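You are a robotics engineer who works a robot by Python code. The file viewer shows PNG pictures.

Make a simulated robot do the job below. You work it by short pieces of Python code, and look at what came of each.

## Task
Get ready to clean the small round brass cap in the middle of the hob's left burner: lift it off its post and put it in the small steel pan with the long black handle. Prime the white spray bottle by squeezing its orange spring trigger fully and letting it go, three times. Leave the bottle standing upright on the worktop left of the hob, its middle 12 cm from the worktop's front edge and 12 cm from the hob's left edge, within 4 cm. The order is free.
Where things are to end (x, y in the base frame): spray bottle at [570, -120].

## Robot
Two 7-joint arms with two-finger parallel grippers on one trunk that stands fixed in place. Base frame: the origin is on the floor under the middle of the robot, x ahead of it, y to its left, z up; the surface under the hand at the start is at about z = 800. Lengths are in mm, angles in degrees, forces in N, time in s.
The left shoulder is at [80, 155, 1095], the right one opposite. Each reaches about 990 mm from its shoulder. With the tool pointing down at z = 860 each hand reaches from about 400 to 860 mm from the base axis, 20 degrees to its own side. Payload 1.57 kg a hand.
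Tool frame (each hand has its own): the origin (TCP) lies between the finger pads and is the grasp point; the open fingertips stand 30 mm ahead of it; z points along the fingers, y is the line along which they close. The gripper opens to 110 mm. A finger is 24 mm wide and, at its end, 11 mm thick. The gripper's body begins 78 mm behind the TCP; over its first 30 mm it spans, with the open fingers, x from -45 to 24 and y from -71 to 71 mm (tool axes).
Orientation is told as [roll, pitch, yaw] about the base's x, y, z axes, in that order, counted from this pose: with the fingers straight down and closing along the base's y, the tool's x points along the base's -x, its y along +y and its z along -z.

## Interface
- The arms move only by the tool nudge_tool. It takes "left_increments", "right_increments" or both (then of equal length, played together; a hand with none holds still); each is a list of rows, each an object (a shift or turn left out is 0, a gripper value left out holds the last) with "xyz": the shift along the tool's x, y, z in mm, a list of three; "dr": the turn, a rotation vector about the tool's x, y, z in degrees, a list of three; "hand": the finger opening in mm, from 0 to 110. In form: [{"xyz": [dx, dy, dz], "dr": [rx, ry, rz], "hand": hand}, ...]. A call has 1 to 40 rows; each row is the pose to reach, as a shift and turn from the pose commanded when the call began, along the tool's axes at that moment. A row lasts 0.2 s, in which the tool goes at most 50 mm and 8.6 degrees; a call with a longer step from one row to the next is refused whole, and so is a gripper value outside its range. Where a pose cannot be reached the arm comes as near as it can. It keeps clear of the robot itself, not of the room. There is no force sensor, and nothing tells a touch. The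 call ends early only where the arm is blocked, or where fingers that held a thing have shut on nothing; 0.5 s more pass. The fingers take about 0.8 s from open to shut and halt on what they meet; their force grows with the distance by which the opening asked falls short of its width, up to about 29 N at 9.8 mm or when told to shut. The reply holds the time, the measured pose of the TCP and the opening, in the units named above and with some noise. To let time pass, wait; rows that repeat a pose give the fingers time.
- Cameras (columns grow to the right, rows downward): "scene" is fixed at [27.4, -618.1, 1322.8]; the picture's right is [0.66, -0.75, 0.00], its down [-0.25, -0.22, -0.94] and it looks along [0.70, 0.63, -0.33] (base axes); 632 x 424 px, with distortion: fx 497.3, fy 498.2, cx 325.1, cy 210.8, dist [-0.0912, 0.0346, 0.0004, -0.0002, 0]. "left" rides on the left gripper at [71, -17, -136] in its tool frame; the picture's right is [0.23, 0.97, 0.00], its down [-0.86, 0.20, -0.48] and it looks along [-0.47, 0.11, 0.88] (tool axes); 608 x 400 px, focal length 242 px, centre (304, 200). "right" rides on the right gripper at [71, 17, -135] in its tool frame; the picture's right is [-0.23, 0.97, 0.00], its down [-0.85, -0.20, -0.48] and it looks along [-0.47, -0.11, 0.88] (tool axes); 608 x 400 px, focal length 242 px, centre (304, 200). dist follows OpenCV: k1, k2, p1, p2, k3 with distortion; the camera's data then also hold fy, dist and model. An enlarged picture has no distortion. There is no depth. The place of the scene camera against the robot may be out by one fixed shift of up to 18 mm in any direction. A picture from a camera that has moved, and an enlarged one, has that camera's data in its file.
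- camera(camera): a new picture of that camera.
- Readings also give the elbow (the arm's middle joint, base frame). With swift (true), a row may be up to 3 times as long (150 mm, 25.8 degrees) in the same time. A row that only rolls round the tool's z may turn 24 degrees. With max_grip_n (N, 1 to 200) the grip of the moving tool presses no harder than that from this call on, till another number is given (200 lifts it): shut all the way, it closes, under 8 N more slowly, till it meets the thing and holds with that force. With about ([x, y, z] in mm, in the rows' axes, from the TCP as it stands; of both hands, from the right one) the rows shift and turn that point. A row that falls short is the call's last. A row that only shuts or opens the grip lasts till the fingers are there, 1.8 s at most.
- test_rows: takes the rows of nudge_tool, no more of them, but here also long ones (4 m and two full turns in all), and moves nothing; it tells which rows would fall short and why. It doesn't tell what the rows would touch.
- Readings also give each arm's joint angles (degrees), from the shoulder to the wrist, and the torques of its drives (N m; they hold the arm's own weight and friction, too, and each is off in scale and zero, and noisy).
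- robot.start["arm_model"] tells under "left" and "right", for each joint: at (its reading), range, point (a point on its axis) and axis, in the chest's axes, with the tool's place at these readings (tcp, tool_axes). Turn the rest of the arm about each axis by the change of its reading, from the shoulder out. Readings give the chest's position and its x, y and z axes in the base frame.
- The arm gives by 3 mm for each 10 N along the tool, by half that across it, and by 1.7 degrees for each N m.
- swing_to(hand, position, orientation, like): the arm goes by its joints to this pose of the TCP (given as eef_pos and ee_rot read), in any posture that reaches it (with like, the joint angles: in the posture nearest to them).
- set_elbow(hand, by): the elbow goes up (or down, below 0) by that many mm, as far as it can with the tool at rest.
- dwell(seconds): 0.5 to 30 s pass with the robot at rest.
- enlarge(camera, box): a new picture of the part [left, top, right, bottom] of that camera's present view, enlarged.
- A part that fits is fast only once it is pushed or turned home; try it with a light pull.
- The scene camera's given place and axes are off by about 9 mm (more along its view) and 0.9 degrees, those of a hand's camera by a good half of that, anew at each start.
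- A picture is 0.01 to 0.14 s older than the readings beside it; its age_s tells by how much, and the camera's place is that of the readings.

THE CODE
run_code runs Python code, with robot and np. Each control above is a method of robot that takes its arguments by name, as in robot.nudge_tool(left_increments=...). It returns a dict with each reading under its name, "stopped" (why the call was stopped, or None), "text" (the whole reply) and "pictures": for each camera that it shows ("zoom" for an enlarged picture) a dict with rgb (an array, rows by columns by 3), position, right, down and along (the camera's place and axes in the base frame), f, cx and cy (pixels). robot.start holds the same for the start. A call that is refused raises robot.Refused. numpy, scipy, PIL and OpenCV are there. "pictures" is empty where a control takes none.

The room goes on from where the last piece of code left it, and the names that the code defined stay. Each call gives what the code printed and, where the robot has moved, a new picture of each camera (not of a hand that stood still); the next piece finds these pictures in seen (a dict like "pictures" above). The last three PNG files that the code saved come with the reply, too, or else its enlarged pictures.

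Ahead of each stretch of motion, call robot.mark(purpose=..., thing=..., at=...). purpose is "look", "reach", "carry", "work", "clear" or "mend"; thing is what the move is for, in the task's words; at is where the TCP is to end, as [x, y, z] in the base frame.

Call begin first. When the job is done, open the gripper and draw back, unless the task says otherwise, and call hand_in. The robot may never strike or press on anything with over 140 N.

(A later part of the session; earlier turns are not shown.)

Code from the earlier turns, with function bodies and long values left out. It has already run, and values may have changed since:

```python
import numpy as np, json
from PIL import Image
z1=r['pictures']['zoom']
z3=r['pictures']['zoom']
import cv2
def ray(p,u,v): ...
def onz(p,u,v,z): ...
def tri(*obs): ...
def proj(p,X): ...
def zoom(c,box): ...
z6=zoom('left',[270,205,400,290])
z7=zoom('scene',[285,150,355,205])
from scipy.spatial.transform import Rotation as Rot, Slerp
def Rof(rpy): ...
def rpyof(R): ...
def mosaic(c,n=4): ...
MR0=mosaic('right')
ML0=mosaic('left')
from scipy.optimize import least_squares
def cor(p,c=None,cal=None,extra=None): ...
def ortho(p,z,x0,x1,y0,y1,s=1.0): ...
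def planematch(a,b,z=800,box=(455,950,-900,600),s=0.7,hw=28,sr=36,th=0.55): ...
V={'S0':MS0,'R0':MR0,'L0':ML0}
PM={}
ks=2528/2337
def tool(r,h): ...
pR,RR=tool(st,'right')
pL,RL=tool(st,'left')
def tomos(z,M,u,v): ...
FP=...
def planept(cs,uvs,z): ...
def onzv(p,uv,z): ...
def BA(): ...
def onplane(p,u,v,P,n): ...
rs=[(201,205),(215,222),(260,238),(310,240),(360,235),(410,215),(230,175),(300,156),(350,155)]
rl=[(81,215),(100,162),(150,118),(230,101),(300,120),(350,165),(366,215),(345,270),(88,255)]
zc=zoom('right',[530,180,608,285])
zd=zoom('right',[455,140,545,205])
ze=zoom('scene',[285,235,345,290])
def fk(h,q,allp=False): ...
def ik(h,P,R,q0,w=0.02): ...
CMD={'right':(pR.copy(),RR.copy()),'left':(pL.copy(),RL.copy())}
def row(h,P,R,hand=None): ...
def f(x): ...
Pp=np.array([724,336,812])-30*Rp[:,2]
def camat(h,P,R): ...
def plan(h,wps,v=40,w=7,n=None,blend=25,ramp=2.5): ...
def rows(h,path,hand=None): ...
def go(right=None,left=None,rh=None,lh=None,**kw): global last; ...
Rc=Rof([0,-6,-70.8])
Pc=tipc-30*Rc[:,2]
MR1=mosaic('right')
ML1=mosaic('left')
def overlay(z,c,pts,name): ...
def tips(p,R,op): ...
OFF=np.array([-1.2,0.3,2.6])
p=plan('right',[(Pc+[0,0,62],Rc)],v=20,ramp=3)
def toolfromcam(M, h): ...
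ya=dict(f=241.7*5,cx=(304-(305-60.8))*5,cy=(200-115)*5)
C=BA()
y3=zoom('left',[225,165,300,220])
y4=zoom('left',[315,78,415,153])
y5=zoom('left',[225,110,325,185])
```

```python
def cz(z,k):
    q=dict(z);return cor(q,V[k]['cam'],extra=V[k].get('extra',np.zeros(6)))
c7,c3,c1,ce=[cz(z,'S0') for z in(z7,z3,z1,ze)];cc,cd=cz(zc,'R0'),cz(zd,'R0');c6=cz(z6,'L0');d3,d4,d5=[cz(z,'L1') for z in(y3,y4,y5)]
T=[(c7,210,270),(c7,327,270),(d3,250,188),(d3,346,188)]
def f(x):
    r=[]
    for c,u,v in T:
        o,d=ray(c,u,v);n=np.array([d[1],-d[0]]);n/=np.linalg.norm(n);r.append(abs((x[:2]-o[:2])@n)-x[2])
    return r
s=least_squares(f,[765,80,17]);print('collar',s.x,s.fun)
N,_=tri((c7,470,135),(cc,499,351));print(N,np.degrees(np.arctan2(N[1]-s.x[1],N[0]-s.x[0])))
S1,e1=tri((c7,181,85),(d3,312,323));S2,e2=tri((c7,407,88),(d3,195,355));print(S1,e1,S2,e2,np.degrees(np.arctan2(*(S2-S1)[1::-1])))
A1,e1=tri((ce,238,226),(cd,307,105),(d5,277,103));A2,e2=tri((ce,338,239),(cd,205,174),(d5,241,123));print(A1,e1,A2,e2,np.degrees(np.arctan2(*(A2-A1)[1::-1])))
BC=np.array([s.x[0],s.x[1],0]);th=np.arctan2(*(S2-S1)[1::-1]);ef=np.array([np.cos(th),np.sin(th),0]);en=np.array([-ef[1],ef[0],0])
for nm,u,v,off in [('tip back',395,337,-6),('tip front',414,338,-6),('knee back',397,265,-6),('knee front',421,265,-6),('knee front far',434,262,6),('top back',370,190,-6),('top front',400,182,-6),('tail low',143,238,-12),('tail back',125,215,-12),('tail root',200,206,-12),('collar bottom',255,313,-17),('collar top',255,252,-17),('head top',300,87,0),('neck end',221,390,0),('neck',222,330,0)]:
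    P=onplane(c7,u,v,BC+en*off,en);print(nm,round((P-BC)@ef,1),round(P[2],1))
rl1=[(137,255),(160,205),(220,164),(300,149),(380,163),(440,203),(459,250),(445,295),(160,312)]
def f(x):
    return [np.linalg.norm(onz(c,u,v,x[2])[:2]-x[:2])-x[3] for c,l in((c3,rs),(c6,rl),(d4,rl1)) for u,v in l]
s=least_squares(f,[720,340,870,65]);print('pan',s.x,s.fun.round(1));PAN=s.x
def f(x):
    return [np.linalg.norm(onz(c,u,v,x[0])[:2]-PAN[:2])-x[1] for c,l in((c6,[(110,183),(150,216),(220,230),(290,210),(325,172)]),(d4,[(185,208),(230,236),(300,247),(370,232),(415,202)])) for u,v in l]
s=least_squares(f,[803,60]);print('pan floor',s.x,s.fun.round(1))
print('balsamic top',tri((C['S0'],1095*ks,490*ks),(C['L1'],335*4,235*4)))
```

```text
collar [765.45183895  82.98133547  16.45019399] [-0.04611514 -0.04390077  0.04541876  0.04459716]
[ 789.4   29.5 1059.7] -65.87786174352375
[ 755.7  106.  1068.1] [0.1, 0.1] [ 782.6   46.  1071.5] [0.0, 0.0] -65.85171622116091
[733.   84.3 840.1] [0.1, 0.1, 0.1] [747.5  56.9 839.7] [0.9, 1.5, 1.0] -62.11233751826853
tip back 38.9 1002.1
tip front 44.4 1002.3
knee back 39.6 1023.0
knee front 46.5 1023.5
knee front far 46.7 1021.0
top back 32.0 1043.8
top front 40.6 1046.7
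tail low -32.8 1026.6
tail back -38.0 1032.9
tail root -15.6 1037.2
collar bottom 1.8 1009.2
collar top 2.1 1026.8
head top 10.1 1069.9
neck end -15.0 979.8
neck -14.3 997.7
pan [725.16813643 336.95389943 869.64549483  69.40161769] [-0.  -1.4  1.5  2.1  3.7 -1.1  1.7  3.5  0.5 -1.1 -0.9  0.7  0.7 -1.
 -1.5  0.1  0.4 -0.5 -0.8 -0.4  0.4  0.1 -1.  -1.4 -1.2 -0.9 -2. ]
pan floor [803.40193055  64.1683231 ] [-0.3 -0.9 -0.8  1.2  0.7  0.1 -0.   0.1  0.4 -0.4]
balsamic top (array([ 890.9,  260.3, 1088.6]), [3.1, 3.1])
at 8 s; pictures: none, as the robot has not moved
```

```python
Rp=Rof([0,-24,35]);Pp=np.array([724,336,811.5])-30*Rp[:,2]
p=plan('right',[([690,-250,960],Rof([0,-9,-45])),([608,-30,960],Rof([0,-14,-10])),([608,160,960],Rof([0,-20,18])),([692,308,950],Rp),(Pp,Rp)],v=42,w=7,blend=28,ramp=4)
print(len(p));q=np.array(last['right_joint angles'])
for P,R in p:
    q,e=ik('right',P,R,q);tp=P+30*R[:,2];J=fk('right',q,True)[2]
    print(tp.round(0),'rim',round(np.hypot(np.linalg.norm(tp[:2]-PAN[:2])-67,tp[2]-870)),'bottle',round(np.linalg.norm(tp[:2]-BC[:2])),q.round(0),round(e,1))
tr=robot.test_rows(right_increments=rows('right',p))['text'];print(tr)
if 'every row' in tr:
    robot.mark(purpose='carry',thing='small round brass cap',at=Pp.round(0).tolist())
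    go(p)
    y1=zoom('right',[200,90,410,250]);y4=zoom('left',[305,60,425,160])
```

```text
26
[ 784. -405.  906.] rim 678 bottle 488 [ 13.  66. -15.  32.   0.  76.  52.] 0.0
[ 776. -392.  908.] rim 665 bottle 475 [ 11.  62. -15.  41.  -0.  71.  51.] 0.0
[ 763. -371.  912.] rim 643 bottle 454 [  8.  57. -15.  52.  -1.  65.  49.] 0.0
[ 745. -341.  916.] rim 613 bottle 424 [  5.  51. -14.  63.  -3.  59.  47.] 0.0
[ 725. -306.  922.] rim 579 bottle 391 [  2.  46. -14.  73.  -5.  54.  46.] 0.0
[ 705. -271.  927.] rim 545 bottle 360 [ -2.  42. -13.  82.  -8.  50.  44.] 0.0
[ 688. -235.  930.] rim 510 bottle 327 [ -5.  39. -13.  88. -10.  46.  44.] 0.0
[ 674. -197.  930.] rim 473 bottle 295 [ -8.  36. -12.  94. -12.  42.  43.] 0.0
[ 660. -159.  931.] rim 437 bottle 264 [-12.  34. -11.  98. -14.  40.  43.] 0.0
[ 647. -120.  931.] rim 402 bottle 235 [-15.  33. -10. 102. -16.  37.  43.] 0.0
[633. -82. 931.] rim 367 bottle 211 [-19.  32.  -9. 105. -18.  35.  43.] 0.0
[621. -43. 931.] rim 332 bottle 191 [-22.  32.  -8. 107. -20.  33.  43.] 0.0
[616.  -2. 931.] rim 296 bottle 172 [-25.  32.  -6. 107. -22.  32.  43.] 0.0
[616.  39. 931.] rim 257 bottle 155 [-28.  34.  -5. 106. -23.  31.  42.] 0.0
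[617.  81. 931.] rim 220 bottle 149 [-30.  35.  -3. 104. -24.  31.  40.] 0.0
[618. 122. 932.] rim 184 bottle 153 [-32.  37.  -1. 101. -25.  30.  38.] 0.0
[624. 163. 931.] rim 148 bottle 163 [-33.  40.   1.  97. -26.  31.  36.] 0.0
[639. 200. 929.] rim 112 bottle 173 [-33.  44.   3.  91. -26.  32.  32.] 0.0
[659. 237. 927.] rim 78 bottle 187 [-33.  48.   6.  84. -26.  34.  28.] 0.0
[679. 272. 925.] rim 56 bottle 208 [-32.  53.   8.  75. -26.  37.  24.] 0.0
[696. 303. 916.] rim 51 bottle 231 [-33.  59.  10.  66. -26.  40.  19.] 0.0
[708. 320. 888.] rim 47 bottle 244 [-33.  64.  10.  61. -27.  40.  18.] 0.0
[715. 328. 855.] rim 55 bottle 250 [-33.  68.  10.  57. -27.  39.  17.] 0.0
[720. 332. 831.] rim 72 bottle 253 [-33.  72.  10.  54. -27.  38.  17.] 0.0
[723. 335. 816.] rim 84 bottle 256 [-33.  74.  10.  52. -27.  38.  17.] 0.0
[724. 336. 812.] rim 88 bottle 256 [-33.  74.  10.  52. -27.  38.  17.] 0.0
every row is in reach
time: 14.0
left_eef_pos: [399.5, 341.2, 1200.4]
left_ee_rot: [-0.1, -40.0, -28.1]
left_gripper_width: 110.2
left_joint angles: [-1.4, -22.0, -36.7, 121.8, 19.2, 54.6, -75.2]
left_joint torques: [-0.33, -0.03, 3.07, -9.26, 0.71, -0.2, 0.07]
left_elbow: [-39.0, 238.0, 1461.7]
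right_eef_pos: [713.7, 329.7, 837.1]
right_ee_rot: [-0.1, -24.0, 35.0]
right_gripper_width: 25.7
right_joint angles: [-33.3, 73.6, 9.1, 53.4, -26.8, 36.7, 17.3]
right_joint torques: [-2.84, -24.37, 2.33, -7.57, 0.11, -0.51, 0.02]
right_elbow: [399.0, 47.0, 1202.0]
right joints allow a turn about the tool's z of: [190.0, -200.0]
chest position: [82.5, 2.8, 1094.4]
chest axes: [[1.0, 0.0, -0.0025], [0.0, 1.0, -0.0015], [0.0025, 0.0015, 1.0]]
right err [-0.3  0.7 -1.8] [-0.07 -0.05 -0.04]
at 14 s; pictures: scene, right, 127_zoom.png, 128_zoom.png
```

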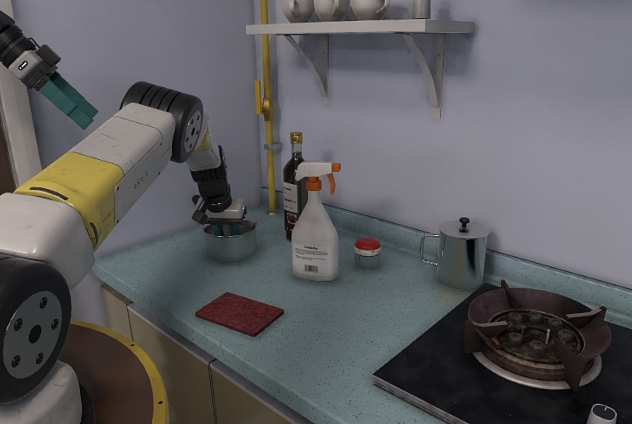

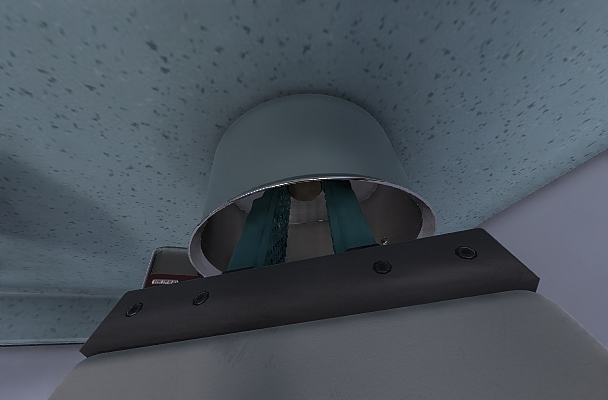

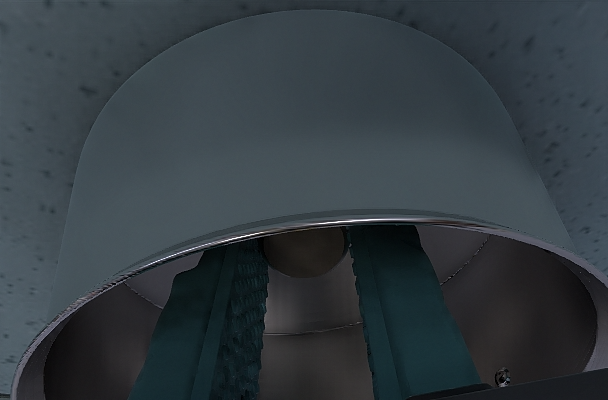

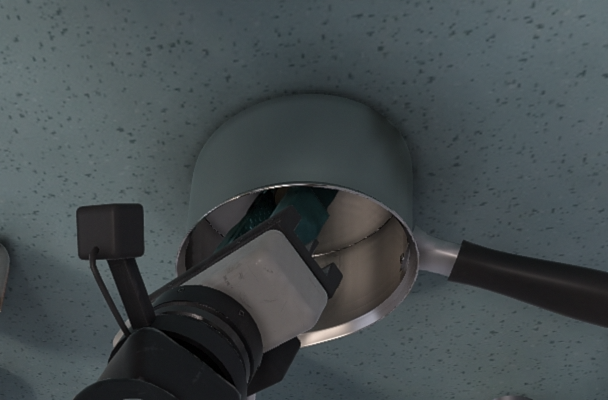

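```python
Pout=np.array([700,314,945.])
robot.mark(purpose='clear',thing='small round brass cap',at=Pout.tolist())
p=[CMD['right']]+plan('right',[(Pout,Rof([0,-27,35]))],v=35,ramp=2.5)
go(p,rh=46)
y1=zoom('right',[220,50,400,190]);y4=zoom('left',[315,78,415,153])
```

```text
time: 16.3
left_eef_pos: [400.0, 341.4, 1200.2]
left_ee_rot: [-0.1, -40.0, -28.1]
left_gripper_width: 110.2
left_joint angles: [-1.4, -21.9, -36.8, 121.8, 19.2, 54.6, -75.2]
left_joint torques: [0.17, -1.02, 3.56, -8.72, 0.61, -0.2, 0.1]
left_elbow: [-39.8, 241.6, 1461.9]
right_eef_pos: [698.1, 316.0, 942.7]
right_ee_rot: [0.0, -27.0, 34.8]
right_gripper_width: 45.8
right_joint angles: [-33.6, 59.9, 8.8, 64.7, -26.2, 36.4, 18.6]
right_joint torques: [-3.73, -24.76, 1.95, -9.95, -0.05, -0.3, -0.01]
right_elbow: [372.5, 19.7, 1288.6]
right joints allow a turn about the tool's z of: [200.0, -210.0]
chest position: [82.7, 2.9, 1094.4]
chest axes: [[1.0, 0.0, -0.0026], [0.0, 1.0, -0.0015], [0.0026, 0.0015, 1.0]]
right err [-1.9  2.  -2.3] [ 0.  -0.  -0.2]
at 16 s; pictures: scene, right, 131_zoom.png, 132_zoom.png
```

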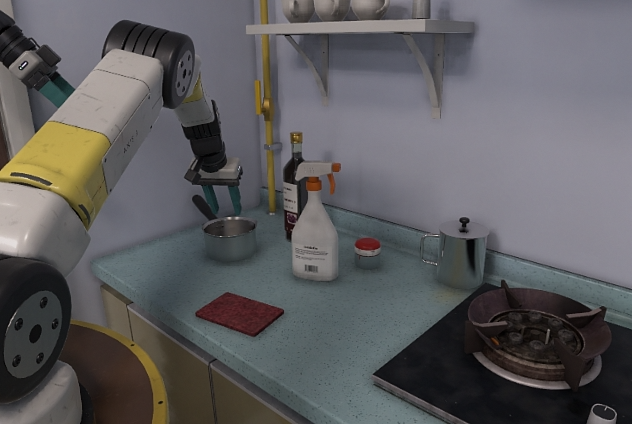

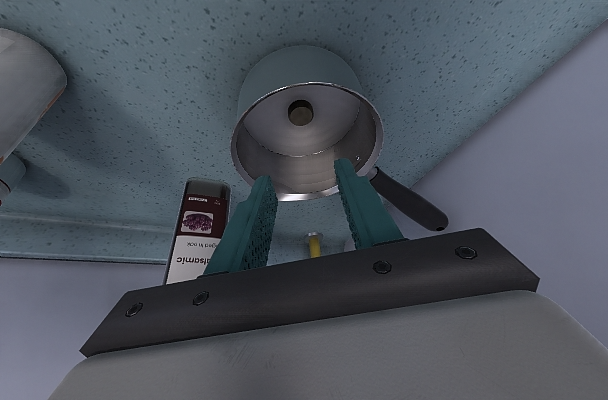

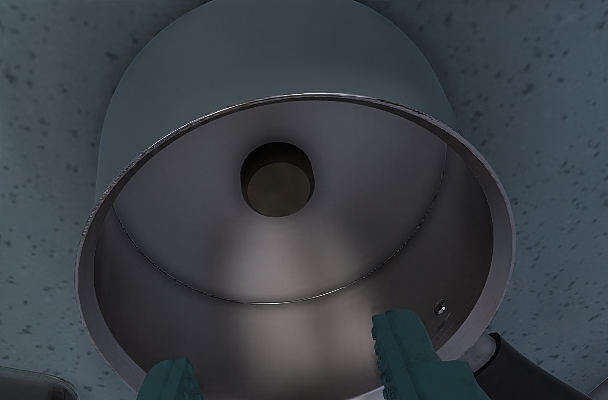

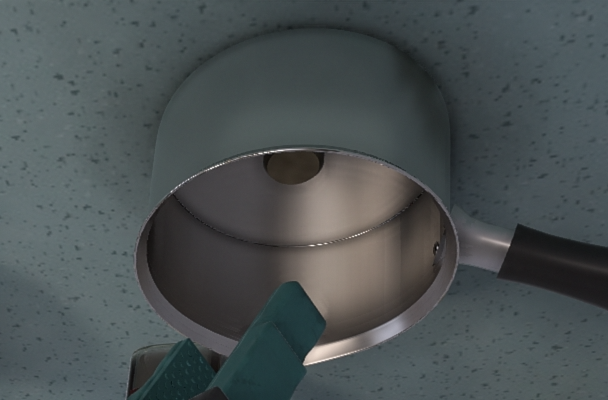

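```python
yawb=np.degrees(th)+90;print(yawb)
Rb=Rof([0,-90,yawb]);Pb=BC+14.5*ef+[0,0,1001];print(Pb,Rb.round(2))
Ppre=Pb-80*en
pa=plan('right',[([635,190,985],Rof([0,-52,32])),(Pb-135*en+[-4,8,0],Rof([0,-84,yawb+1])),(Ppre,Rb)],v=40,w=7,blend=25,ramp=3)
q=np.array(last['right_joint angles'])
for P,R in pa:
    q,e=ik('right',P,R,q);J=fk('right',q,True)[2]
    print(P.round(0),'tips to bottle axis',[round(np.linalg.norm((P+R@np.array([0,s*55,30]))[:2]-BC[:2])) for s in(1,-1)],q.round(0),round(e,1),J[3].round(0))
q,e=ik('right',Pb,Rb,q);print(q.round(0),e)
for yw in (24,35,45,52,60):
    R=Rof([0,-90,yw]);P=np.array([570,-120,1001])-6*R[:,1];qq=q
    for t in np.linspace(0.1,1,10): qq,e=ik('right',Pb+(P-Pb)*t,Rof([0,-90,yawb+(yw-yawb)*t]),qq)
    q2,e2=ik('right',P-80*R[:,2],R,qq)
    print(yw,qq.round(0),round(e,1),q2.round(0),round(e2,1))
    print(robot.test_rows(right_increments=rows('right',pa+[(Pb,Rb),((Pb+P)/2+[0,0,40],Rof([0,-90,(yw+yawb)/2])),(P+[0,0,40],R),(P,R),(P-80*R[:,2],R)]))['text'])
```

```text
24.148283778839087
[ 771.38378272   69.75023412 1001.        ] [[-0.   -0.41  0.91]
 [-0.    0.91  0.41]
 [-1.    0.   -0.  ]]
[697. 308. 947.] tips to bottle axis [292, 190] [-33.  59.   8.  67. -27.  34.  19.] 0.0 [ 374.   15. 1295.]
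[688. 292. 952.] tips to bottle axis [280, 175] [-34.  54.   5.  76. -28.  26.  22.] 0.0 [ 361.    4. 1321.]
[674. 264. 961.] tips to bottle axis [260, 153] [-38.  48.  -2.  89. -29.  13.  27.] 0.0 [ 333.   -3. 1355.]
[657. 231. 972.] tips to bottle axis [239, 129] [-46.  43. -15. 102. -26.  -3.  28.] 0.0 [ 295.    5. 1383.]
[642. 198. 981.] tips to bottle axis [219, 110] [-52.  41. -25. 112. -19. -17.  24.] 0.0 [ 268.   11. 1398.]
[637. 164. 987.] tips to bottle axis [195, 91] [-54.  40. -30. 120. -15. -30.  21.] 0.0 [ 262.   11. 1403.]
[638. 129. 991.] tips to bottle axis [169, 77] [-52.  41. -32. 126. -13. -43.  18.] 0.0 [ 270.    9. 1399.]
[640.  94. 994.] tips to bottle axis [146, 78] [-49.  43. -33. 130. -11. -56.  17.] 0.0 [ 285.    5. 1390.]
[643.  60. 997.] tips to bottle axis [127, 93] [-45.  45. -34. 133. -11. -69.  17.] 0.0 [3.070e+02 1.000e+00 1.376e+03]
[ 652.   35. 1000.] tips to bottle axis [111, 106] [-42.  49. -34. 133. -10. -79.  17.] 0.0 [ 331.   -2. 1357.]
[ 675.   32. 1001.] tips to bottle axis [87, 97] [-39.  52. -33. 129.  -8. -82.  17.] 0.0 [ 348.    0. 1339.]
[ 692.   36. 1001.] tips to bottle axis [70, 88] [-39.  54. -32. 125.  -7. -83.  18.] 0.0 [ 356.    3. 1328.]
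[ 698.   37. 1001.] tips to bottle axis [64, 86] [-38.  55. -32. 124.  -7. -83.  18.] 0.0 [ 359.    3. 1324.]
[-37.  59. -31. 109.  -6. -72.  19.] 0.002104782293131202
24 [ -24.   54.  -44.  146.  -28. -113.   17.] 0.0 [   3.   50.  -31.  147.  -54. -114.   -4.] 38.5
right hand would fall short: row 16, 18 (row 16: joint 4 at its end (1 is at the shoulder); short by 12.0 mm and 0.0 degrees; no clear posture reaches the last pose from here; it does with the tool turned by [0.0, 0.0, 15.0] degrees about the base axes)
35 [ -20.   55.  -48.  140.  -44. -115.   16.] 0.0 [  -2.   49.  -42.  146.  -63. -115.   -0.] 0.0
every row is in reach
45 [ -16.   55.  -48.  134.  -57. -115.   15.] 0.0 [  -1.   50.  -45.  137.  -74. -115.    4.] 0.0
every row is in reach
52 [ -13.   55.  -48.  129.  -65. -115.   15.] 0.0 [   0.   51.  -45.  131.  -80. -115.    7.] 0.0
every row is in reach
60 [ -10.   55.  -46.  123.  -73. -115.   16.] 0.0 [   2.   52.  -44.  122.  -86. -115.   10.] 0.0
every row is in reach
at 16 s; pictures: scene
```

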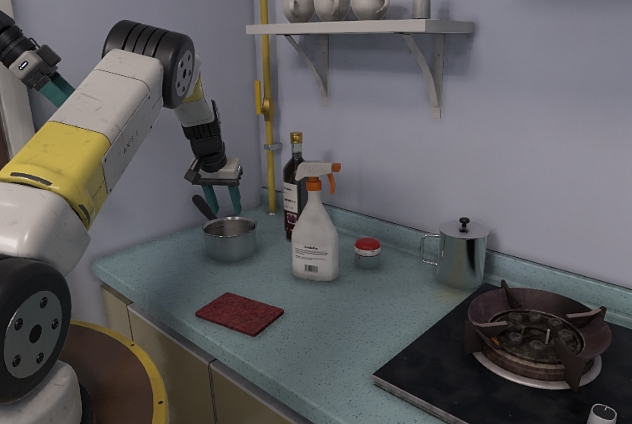

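```python
robot.mark(purpose='reach',thing='orange spring trigger of the white spray bottle',at=Pb.round(0).tolist())
go(pa,rh=list(np.interp(np.arange(len(pa)),[0,8],[52,88])))
r2=last
MR2=mosaic('right');MR2['cam']='right'
P2,R2=toolfromcam(MR2,'right');print(P2,rpyof(R2))
y1=zoom('right',[220,110,400,250]);y2=zoom('left',[195,140,315,230])
BZ=lambda f,z,n=0:BC+f*ef+n*en+[0,0,z]
pts=[BZ(44.4,1002.3,-6),BZ(46.5,1023,-6),BZ(-16.5,1009),BZ(16.5,1009),BZ(0,1009,-16.5),BZ(-32.8,1026.6,-12)]+tips(P2,R2,88)
overlay(y1,'right',pts,'a.png');overlay(y2,'left',pts,'b.png')
```

```text
time: 20.0
left_eef_pos: [399.8, 341.3, 1200.3]
left_ee_rot: [-0.1, -40.0, -28.1]
left_gripper_width: 110.2
left_joint angles: [-1.5, -21.9, -36.9, 121.8, 19.3, 54.6, -75.3]
left_joint torques: [-0.06, -0.85, 3.42, -9.05, 0.63, -0.2, 0.08]
left_elbow: [-36.4, 241.6, 1460.0]
right_eef_pos: [697.8, 35.6, 999.3]
right_ee_rot: [-156.2, -89.9, -179.5]
right_gripper_width: 88.0
right_joint angles: [-44.0, 58.1, -39.2, 124.3, -4.7, -84.4, 24.4]
right_joint torques: [-2.33, -18.96, -4.62, -3.95, 0.62, -1.26, 0.08]
right_elbow: [348.2, 37.1, 1309.5]
right joints allow a turn about the tool's z of: [290.0, -150.0]
chest position: [82.4, 2.4, 1094.4]
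chest axes: [[1.0, 0.0, -0.0024], [0.0, 1.0, -0.0011], [0.0024, 0.0011, 1.0]]
right err [-0.6 -1.4 -1.7] [ 0.   -0.1   0.15]
[ 697.51217023   36.77294081 1001.19059736] [ 175.42635066  -89.83210272 -151.12040477]
at 20 s; pictures: scene, right, a.png, b.png
```

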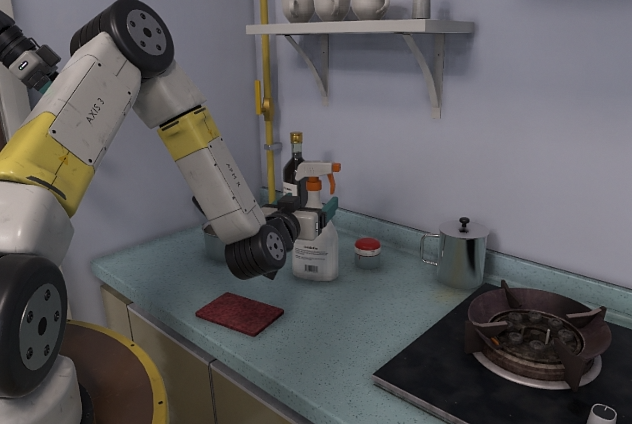

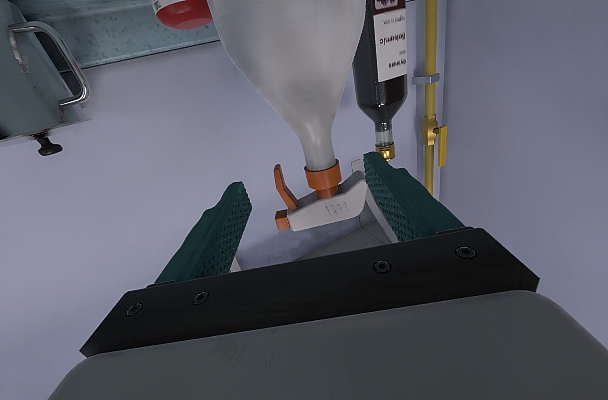

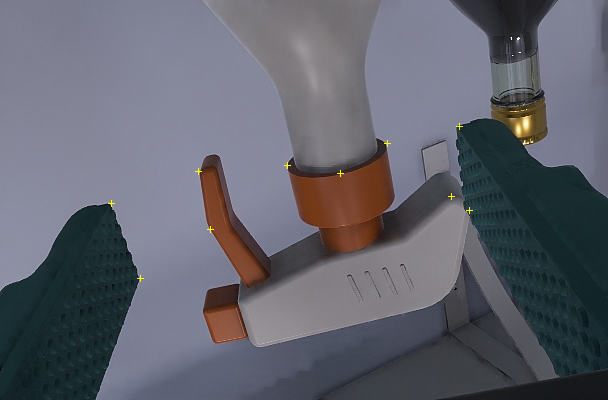

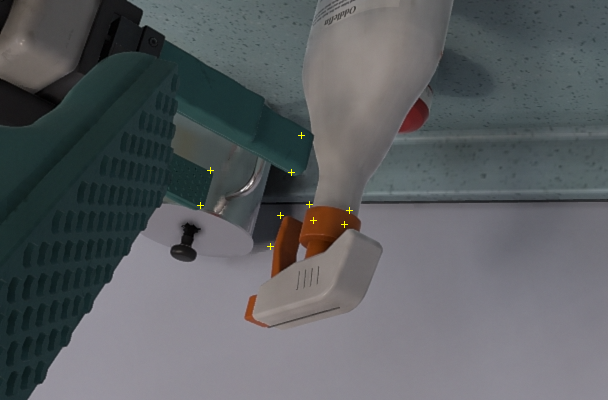

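```python
Pb=BC+14.5*ef+[0,0,1001.5]
p=plan('right',[(Pb,Rb)],v=28,ramp=2.5)
go(p,rh=[88,88,82,76,70,66][:len(p)],max_grip_n=200)
ya_=zoom('right',[210,130,420,270])
robot.mark(purpose='work',thing='orange spring trigger (squeeze 1)',at=(Pb-8.5*ef).round(0).tolist())
sh=[0.3,1.0,3.0,5.5,7.8,8.5,8.5];op=[58,52,46,40,32,20,0]
go([(Pb-s*ef,Rb) for s in sh],rh=op)
yb_=zoom('right',[210,130,420,270]);yc_=zoom('scene',[260,150,380,290])
```

```text
time: 21.6
left_eef_pos: [399.7, 341.3, 1200.3]
left_ee_rot: [-0.1, -40.0, -28.1]
left_gripper_width: 110.2
left_joint angles: [-1.5, -21.9, -36.8, 121.8, 19.3, 54.6, -75.3]
left_joint torques: [-0.24, -0.42, 3.43, -9.22, 0.68, -0.2, 0.04]
left_elbow: [-36.4, 241.6, 1460.0]
right_eef_pos: [770.5, 69.5, 1000.0]
right_ee_rot: [-118.5, -89.9, 142.8]
right_gripper_width: 65.5
right_joint angles: [-42.3, 61.6, -38.2, 109.3, -4.0, -73.0, 25.6]
right_joint torques: [-2.44, -20.68, -4.49, -4.49, 0.66, -1.18, 0.0]
right_elbow: [361.8, 40.1, 1290.9]
right joints allow a turn about the tool's z of: [290.0, -270.0]
chest position: [82.5, 2.5, 1094.4]
chest axes: [[1.0, 0.0, -0.0025], [0.0, 1.0, -0.0012], [0.0025, 0.0012, 1.0]]
right err [-0.9 -0.3 -1.5] [-0.06 -0.08  0.15]
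time: 24.1
left_eef_pos: [399.8, 341.3, 1200.3]
left_ee_rot: [-0.1, -40.0, -28.1]
left_gripper_width: 110.2
left_joint angles: [-1.5, -21.9, -36.9, 121.8, 19.3, 54.6, -75.3]
left_joint torques: [0.0, -0.45, 3.33, -8.98, 0.66, -0.23, 0.09]
left_elbow: [-36.4, 241.6, 1460.0]
right_eef_pos: [769.4, 76.3, 999.9]
right_ee_rot: [-170.7, -89.8, -165.2]
right_gripper_width: 48.2
right_joint angles: [-43.0, 61.5, -37.8, 109.5, -3.1, -73.0, 25.0]
right_joint torques: [-3.3, -20.4, -3.69, -5.49, 0.37, -1.56, 0.05]
right_elbow: [358.3, 43.0, 1289.9]
right joints allow a turn about the tool's z of: [290.0, -270.0]
chest position: [82.6, 2.4, 1094.4]
chest axes: [[1.0, 0.0, -0.0026], [0.0, 1.0, -0.0011], [0.0026, 0.0011, 1.0]]
right err [ 1.5 -1.2 -1.6] [ 0.05 -0.19 -0.05]
at 24 s; pictures: scene, right, 162_zoom.png, 164_zoom.png, 165_zoom.png
```

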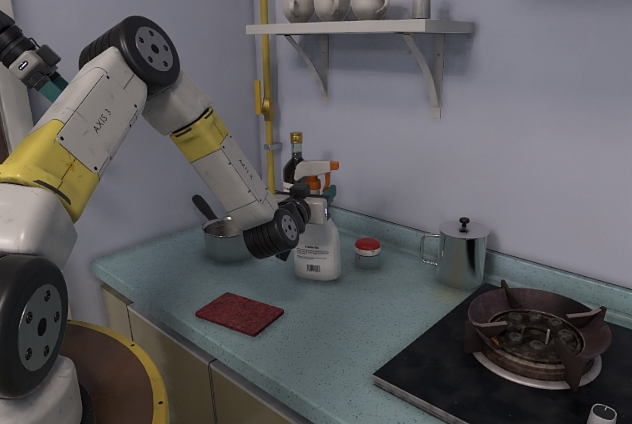

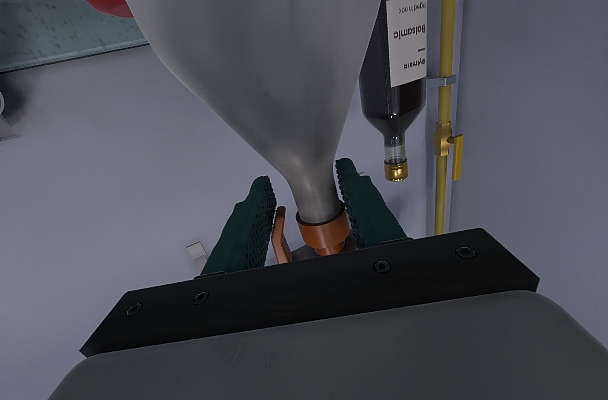

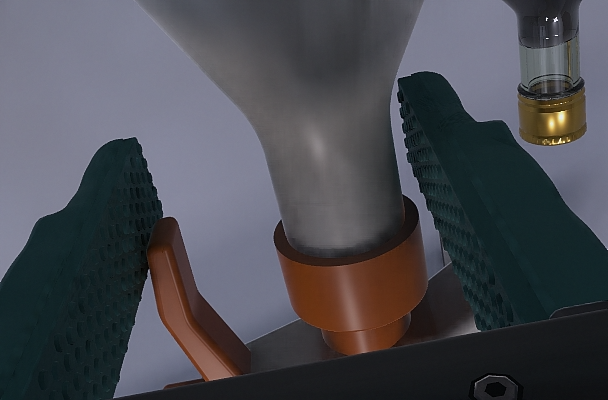

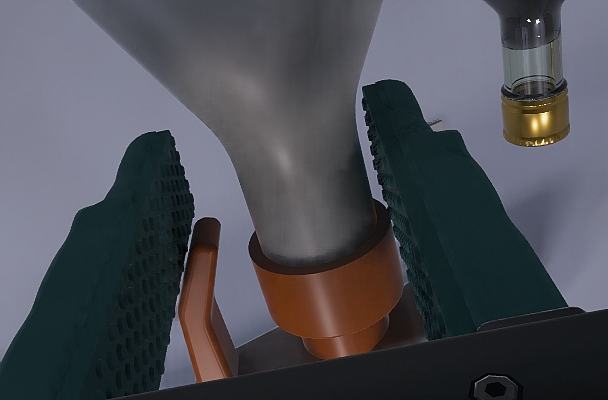

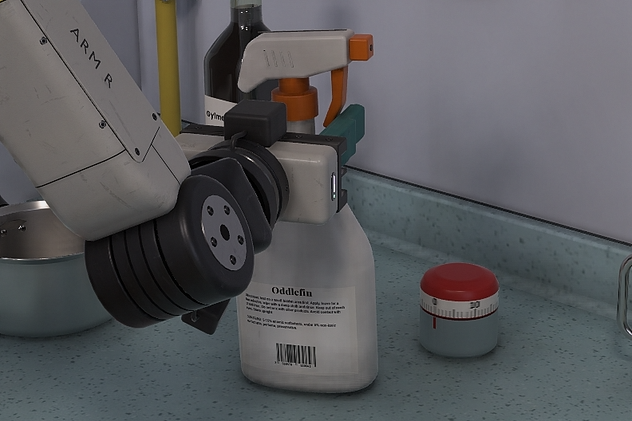

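```python
w1=zoom('scene',[285,150,355,205]);w2=zoom('scene',[285,235,345,290]);w3=zoom('right',[255,190,365,270])
```

```text
at 24 s; pictures: 167_zoom.png, 168_zoom.png, 169_zoom.png
```

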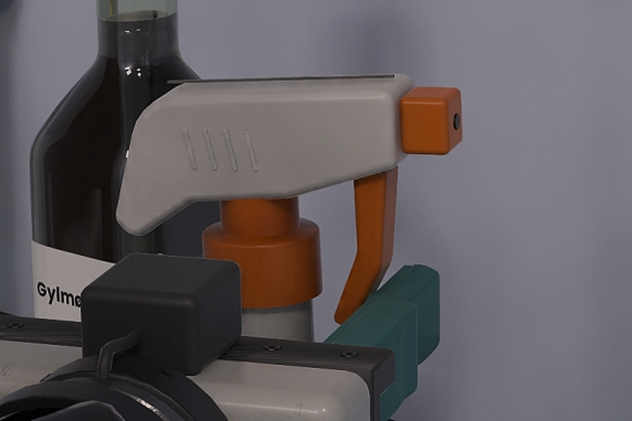

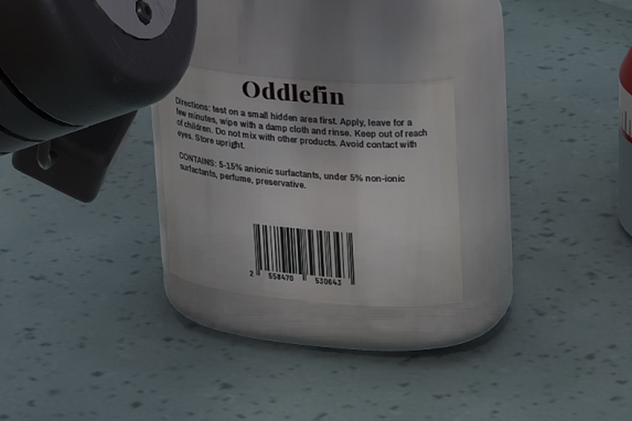

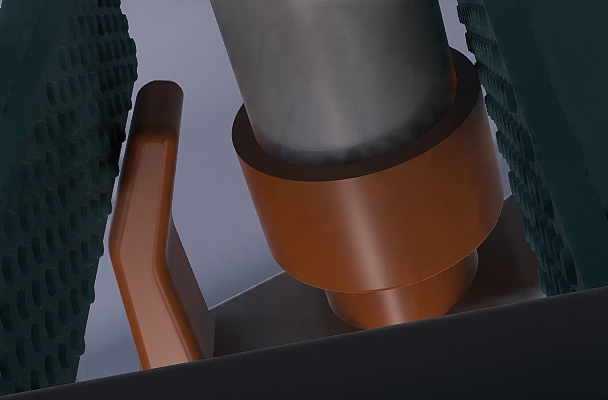

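```python
def side(z,off=-6,B=None,e=None,s=0.125,box=(-50,70,985,1085),cam=None):
    c=cam or cz(z,'S0');B=BC if B is None else B;e=ef if e is None else e;n=np.array([-e[1],e[0],0])
    fs=np.arange(box[0],box[1],s);zs=np.arange(box[3],box[2],-s);F,Z=np.meshgrid(fs,zs)
    P=B+F.reshape(-1,1)*e+off*n+Z.reshape(-1,1)*np.array([0,0,1.])
    uv=(proj(c,P)-0.5).reshape(F.shape+(2,)).astype(np.float32)
    return cv2.remap(z['rgb'],uv[...,0],uv[...,1],cv2.INTER_CUBIC)
def orange(im):
    f=im.astype(np.float32);return np.clip(((f[...,0]-f[...,2])/(f[...,0]+f[...,2]+10)-0.1)/0.35,0,1)
def fitrigid(A,B,mask,x0,ctr):
    ys,xs=np.nonzero(mask);ys=ys[::3];xs=xs[::3]
    from scipy.ndimage import map_coordinates
    for sg in(8,4,2):
        a=cv2.GaussianBlur(A,(0,0),sg)[ys,xs];b=cv2.GaussianBlur(B,(0,0),sg).astype(float)
        def f(x):
            t=np.radians(x[0]);X=ctr[0]+np.cos(t)*(xs-ctr[0])-np.sin(t)*(ys-ctr[1])+x[1];Y=ctr[1]+np.sin(t)*(xs-ctr[0])+np.cos(t)*(ys-ctr[1])+x[2]
            return map_coordinates(b,[Y,X],order=1,mode='nearest')-a
        x0=least_squares(f,x0,x_scale=[1,3,3]).x
    return x0
A=side(z7)
def trigangle(z,g=20,**k):
    B=side(z,**k);oa,ob=orange(A),orange(B)
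    F,Z=np.meshgrid(np.arange(-50,70,.125),np.arange(1085,985,-.125));ctr=((34+50)*8,(1085-1052)*8)
    mh=((F>-22)&(F<26)&(Z>1022)&(Z<1042))|((F>40)&(Z>1048)&(Z<1075))
    mt=(cv2.dilate((oa>0.5).astype(np.uint8),np.ones((31,31),np.uint8))>0)&(F>28)&(Z<1039)
    h=fitrigid(oa,ob,mh,[0.1,-10,-10],ctr);t=fitrigid(oa,ob,mt,[g,h[1],h[2]],ctr)
    print('head',h.round(2),'trigger',t.round(2),'relative',round(t[0]-h[0],2));return B
B=trigangle(w1)
Image.fromarray(np.hstack([A,B])).save('a.png')
cw=cz(w1,'S0')
for c,a,b in((c7,(181,85),(407,88)),(cw,(168,82),(394,77))):
    d=onplane(c,*b,BC,en)-onplane(c,*a,BC,en);print(np.degrees(np.arctan2(d[2],d@ef)))
```

```text
head [ -2.09 -24.8  -21.47] trigger [ 17.58 -18.1  -32.27] relative 19.66
3.026233762021103
4.947056502053312
at 24 s; pictures: a.png
```

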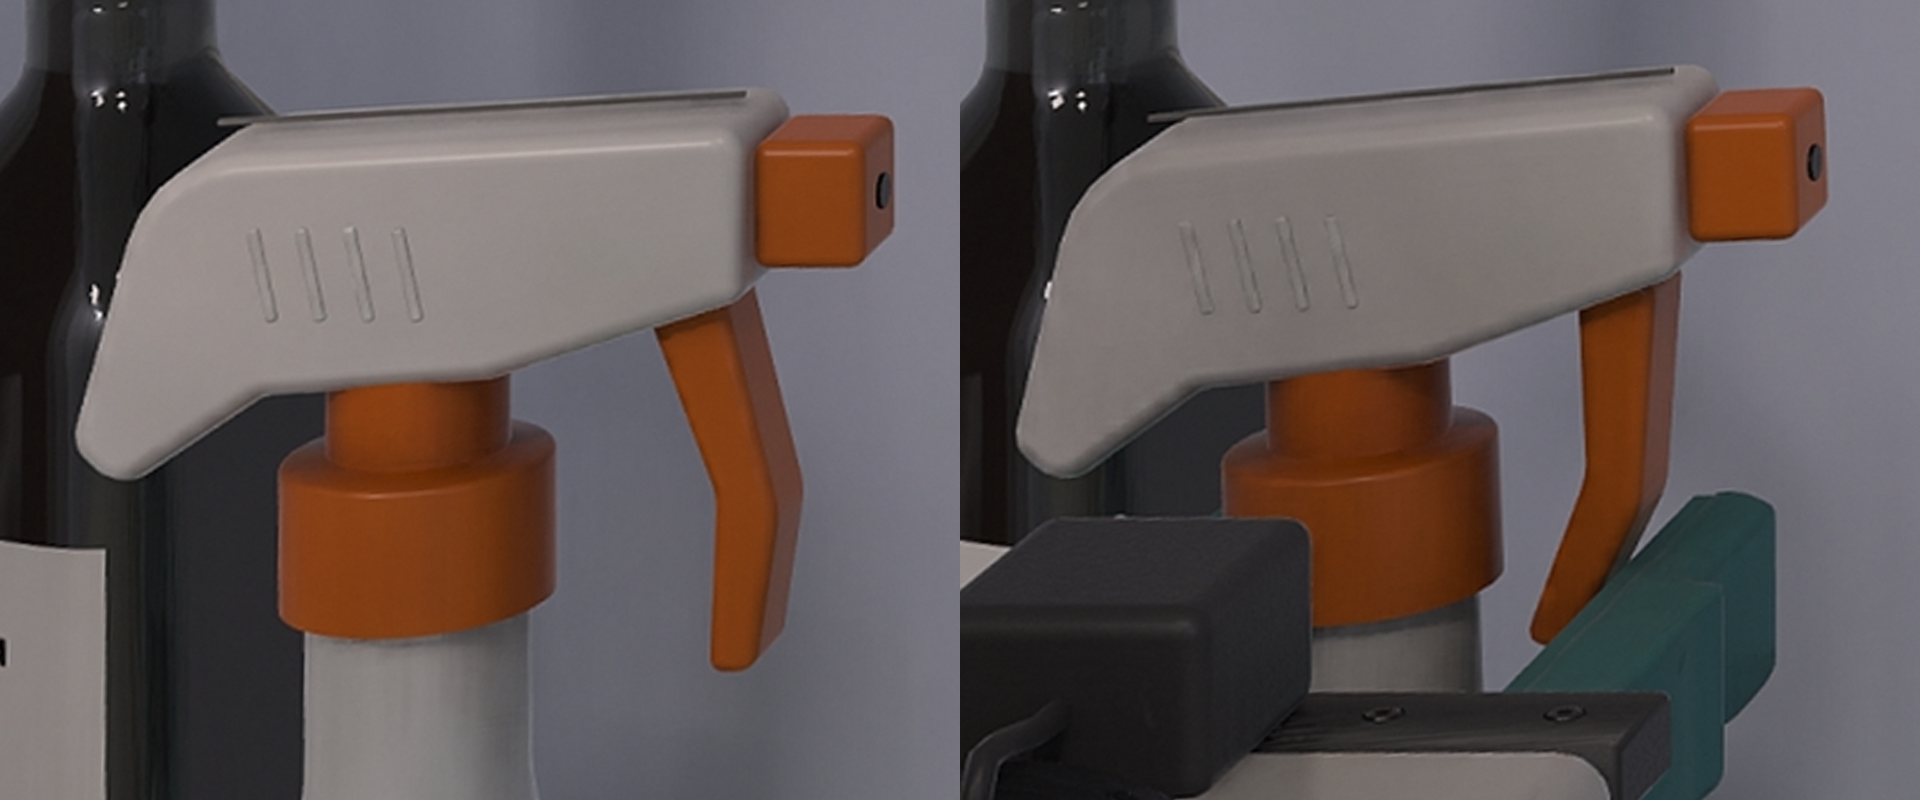

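```python
robot.mark(purpose='work',thing='orange spring trigger (let go 1)',at=(Pb+1*ef).round(0).tolist())
sh=[8.2,7,4.5,2,0,-1];op=[44,50,56,62,68,72]
go([(Pb-s*ef,Rb) for s in sh],rh=op)
w1b=zoom('scene',[285,150,355,205]);w2=zoom('scene',[285,235,345,290]);w3=zoom('right',[210,130,420,270])
B=trigangle(w1b,g=1)
```

```text
time: 25.9
left_eef_pos: [399.8, 341.3, 1200.3]
left_ee_rot: [-0.1, -40.0, -28.1]
left_gripper_width: 110.2
left_joint angles: [-1.5, -21.9, -36.9, 121.8, 19.3, 54.6, -75.3]
left_joint torques: [0.04, -0.28, 3.41, -9.06, 0.64, -0.22, 0.12]
left_elbow: [-36.4, 241.6, 1460.0]
right_eef_pos: [770.7, 68.6, 999.7]
right_ee_rot: [101.8, -90.0, -77.5]
right_gripper_width: 71.5
right_joint angles: [-42.0, 61.4, -38.0, 109.3, -4.3, -73.0, 25.5]
right_joint torques: [-3.65, -20.64, -3.55, -5.66, 0.53, -1.46, -0.09]
right_elbow: [361.4, 41.5, 1288.8]
right joints allow a turn about the tool's z of: [290.0, -270.0]
chest position: [82.6, 2.3, 1094.4]
chest axes: [[1.0, 0.0, -0.0026], [0.0, 1.0, -0.0011], [0.0026, 0.0011, 1.0]]
right err [-1.1 -0.2 -1.8] [ 0.   -0.    0.15]
head [-0.23 45.1  -2.38] trigger [ -3.44  24.82 -33.48] relative -3.21
at 26 s; pictures: scene, right, 171_zoom.png, 172_zoom.png, 173_zoom.png
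```

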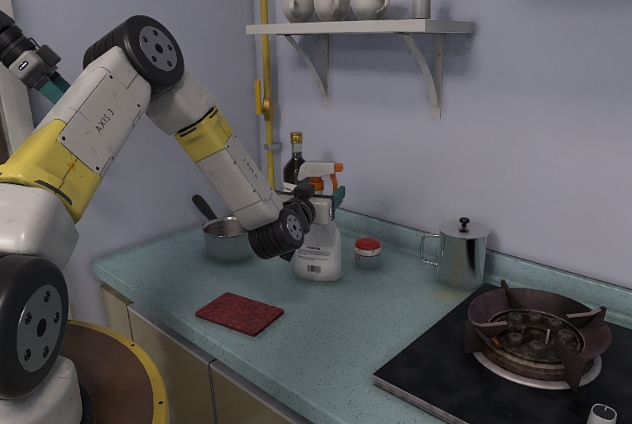

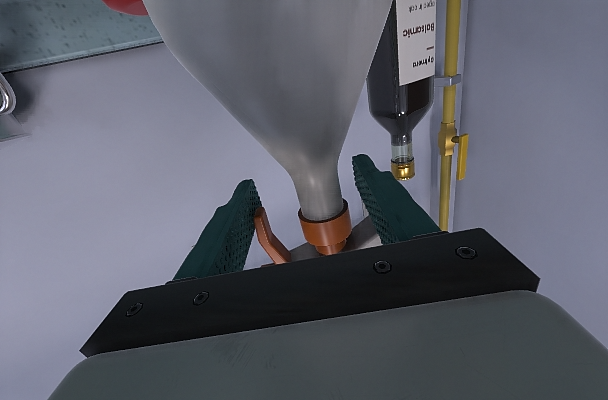

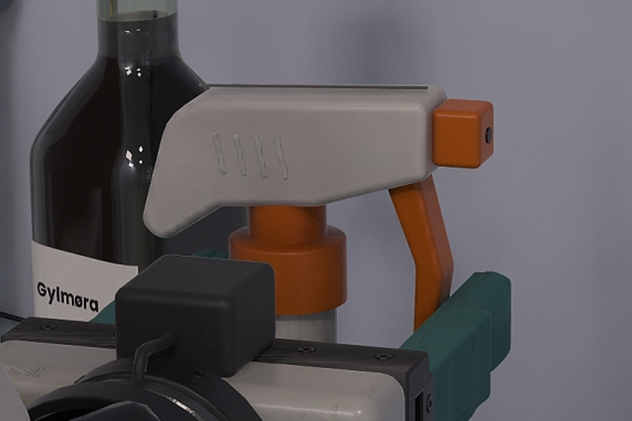

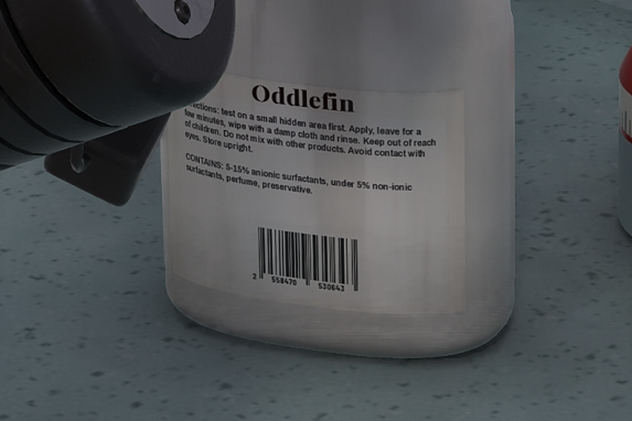

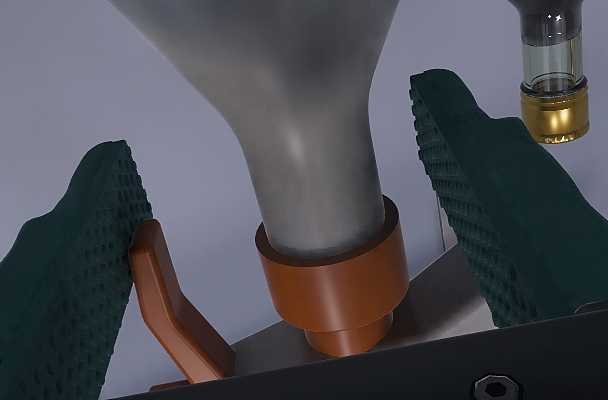

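```python
Pb2=Pb+5.6*ef
robot.mark(purpose='work',thing='orange spring trigger (squeeze 2)',at=(Pb2-12*ef).round(0).tolist())
sh=[2,0.3,0.8,3.5,7.5,11,12,12];op=[65,59,53,47,41,32,20,0]
go([(Pb2-s*ef,Rb) for s in sh],rh=op,max_grip_n=20)
w1c=zoom('scene',[285,150,355,205]);w2=zoom('scene',[285,235,345,290]);w3=zoom('right',[255,190,365,270])
B=trigangle(w1c,g=18)
```

```text
time: 28.3
left_eef_pos: [399.7, 341.4, 1200.3]
left_ee_rot: [-0.1, -40.0, -28.1]
left_gripper_width: 110.2
left_joint angles: [-1.5, -21.9, -36.9, 121.8, 19.3, 54.6, -75.3]
left_joint torques: [-0.02, -0.17, 3.41, -9.05, 0.64, -0.22, 0.08]
left_elbow: [-36.4, 241.6, 1460.0]
right_eef_pos: [767.8, 75.7, 998.8]
right_ee_rot: [-7.5, -89.7, 31.7]
right_gripper_width: 48.2
right_joint angles: [-43.3, 61.5, -38.4, 109.6, -3.4, -72.5, 25.6]
right_joint torques: [-4.6, -21.39, -3.34, -5.54, 0.37, -1.29, -0.03]
right_elbow: [359.2, 44.2, 1292.9]
right joints allow a turn about the tool's z of: [290.0, -270.0]
chest position: [82.6, 2.4, 1094.4]
chest axes: [[1.0, 0.0, -0.0025], [0.0, 1.0, -0.0011], [0.0025, 0.0011, 1.0]]
right err [-1.   0.1 -2.7] [-0.16  0.26  0.05]
head [ -2.31 -11.01 -22.45] trigger [ 17.24  -4.99 -33.18] relative 19.56
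at 28 s; pictures: scene, right, 176_zoom.png, 177_zoom.png, 178_zoom.png
```

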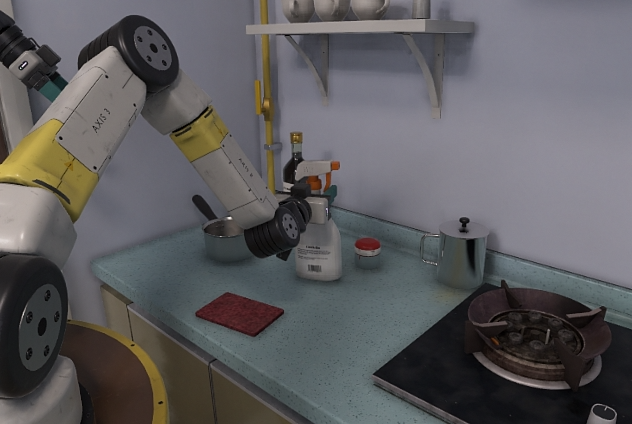

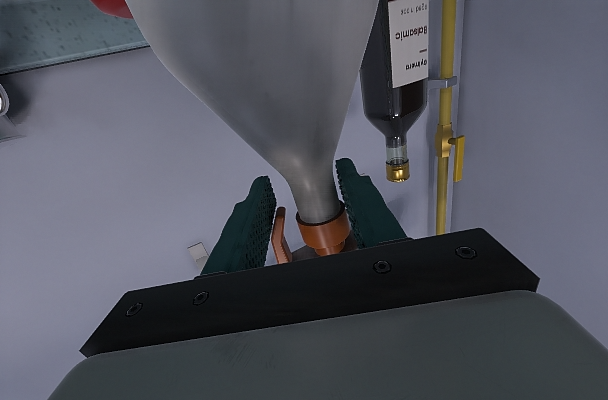

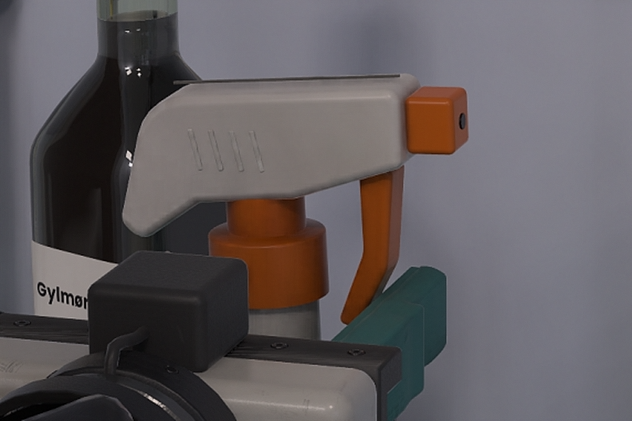

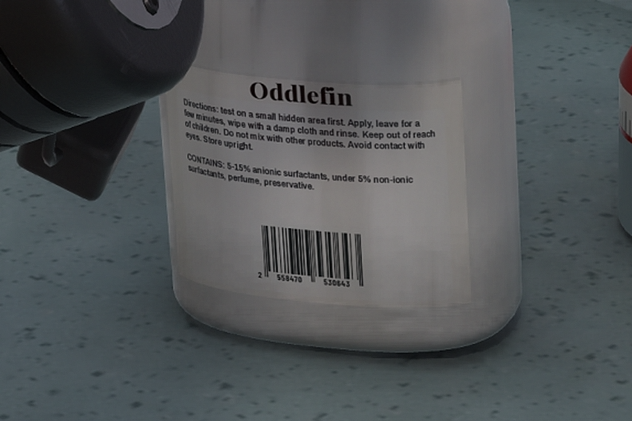

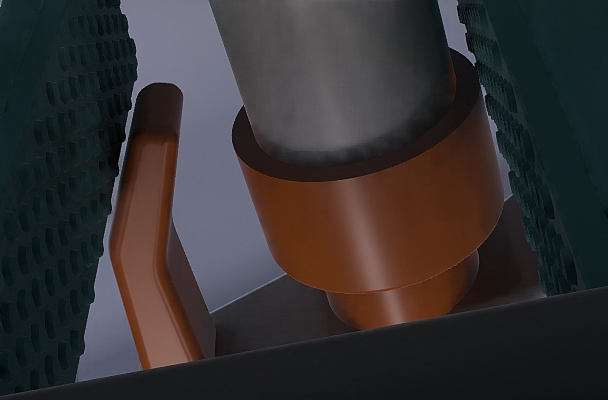

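```python
Pb3=Pb+7.5*ef
robot.mark(purpose='work',thing='orange spring trigger (let go 2)',at=Pb3.round(0).tolist())
sh=[13.5,11.5,7.5,3.5,0.8,0];op=[44,50,56,61,66,70]
go([(Pb3-s*ef,Rb) for s in sh],rh=op)
w1d=zoom('scene',[285,150,355,205]);w3=zoom('right',[210,130,420,270])
B=trigangle(w1d,g=1)
for yw in (40,45,50):
    R=Rof([0,-90,yw]);P=np.array([570,-120,1001.5])
    print(yw,robot.test_rows(right_increments=rows('right',[(Pb+[0,0,40],Rb),((Pb+P)/2+[0,0,40],Rof([0,-90,(yw+yawb)/2])),(P+[0,0,40],R),(P,R),(P-13*R[:,1],R),(P-13*R[:,1]-100*R[:,2],R)]))['text'])
```

```text
time: 30.1
left_eef_pos: [399.8, 341.3, 1200.3]
left_ee_rot: [-0.1, -40.0, -28.1]
left_gripper_width: 110.2
left_joint angles: [-1.5, -21.9, -36.9, 121.8, 19.3, 54.6, -75.3]
left_joint torques: [0.08, -0.55, 3.25, -8.91, 0.64, -0.2, 0.1]
left_elbow: [-36.4, 241.6, 1460.0]
right_eef_pos: [774.4, 62.4, 999.8]
right_ee_rot: [-49.2, -89.8, 73.5]
right_gripper_width: 70.4
right_joint angles: [-41.8, 61.5, -38.8, 109.2, -5.0, -73.1, 26.2]
right_joint torques: [-3.33, -20.73, -4.52, -5.03, 0.62, -1.13, 0.0]
right_elbow: [366.8, 38.9, 1288.3]
right joints allow a turn about the tool's z of: [290.0, -270.0]
chest position: [82.5, 2.4, 1094.4]
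chest axes: [[1.0, 0.0, -0.0025], [0.0, 1.0, -0.0011], [0.0025, 0.0011, 1.0]]
right err [-0.1 -0.5 -1.7] [-0.19  0.06  0.15]
head [-0.08 77.45  0.9 ] trigger [ -2.49  61.78 -23.48] relative -2.41
40 every row is in reach
45 every row is in reach
50 every row is in reach
at 30 s; pictures: scene, right, 181_zoom.png, 182_zoom.png
```

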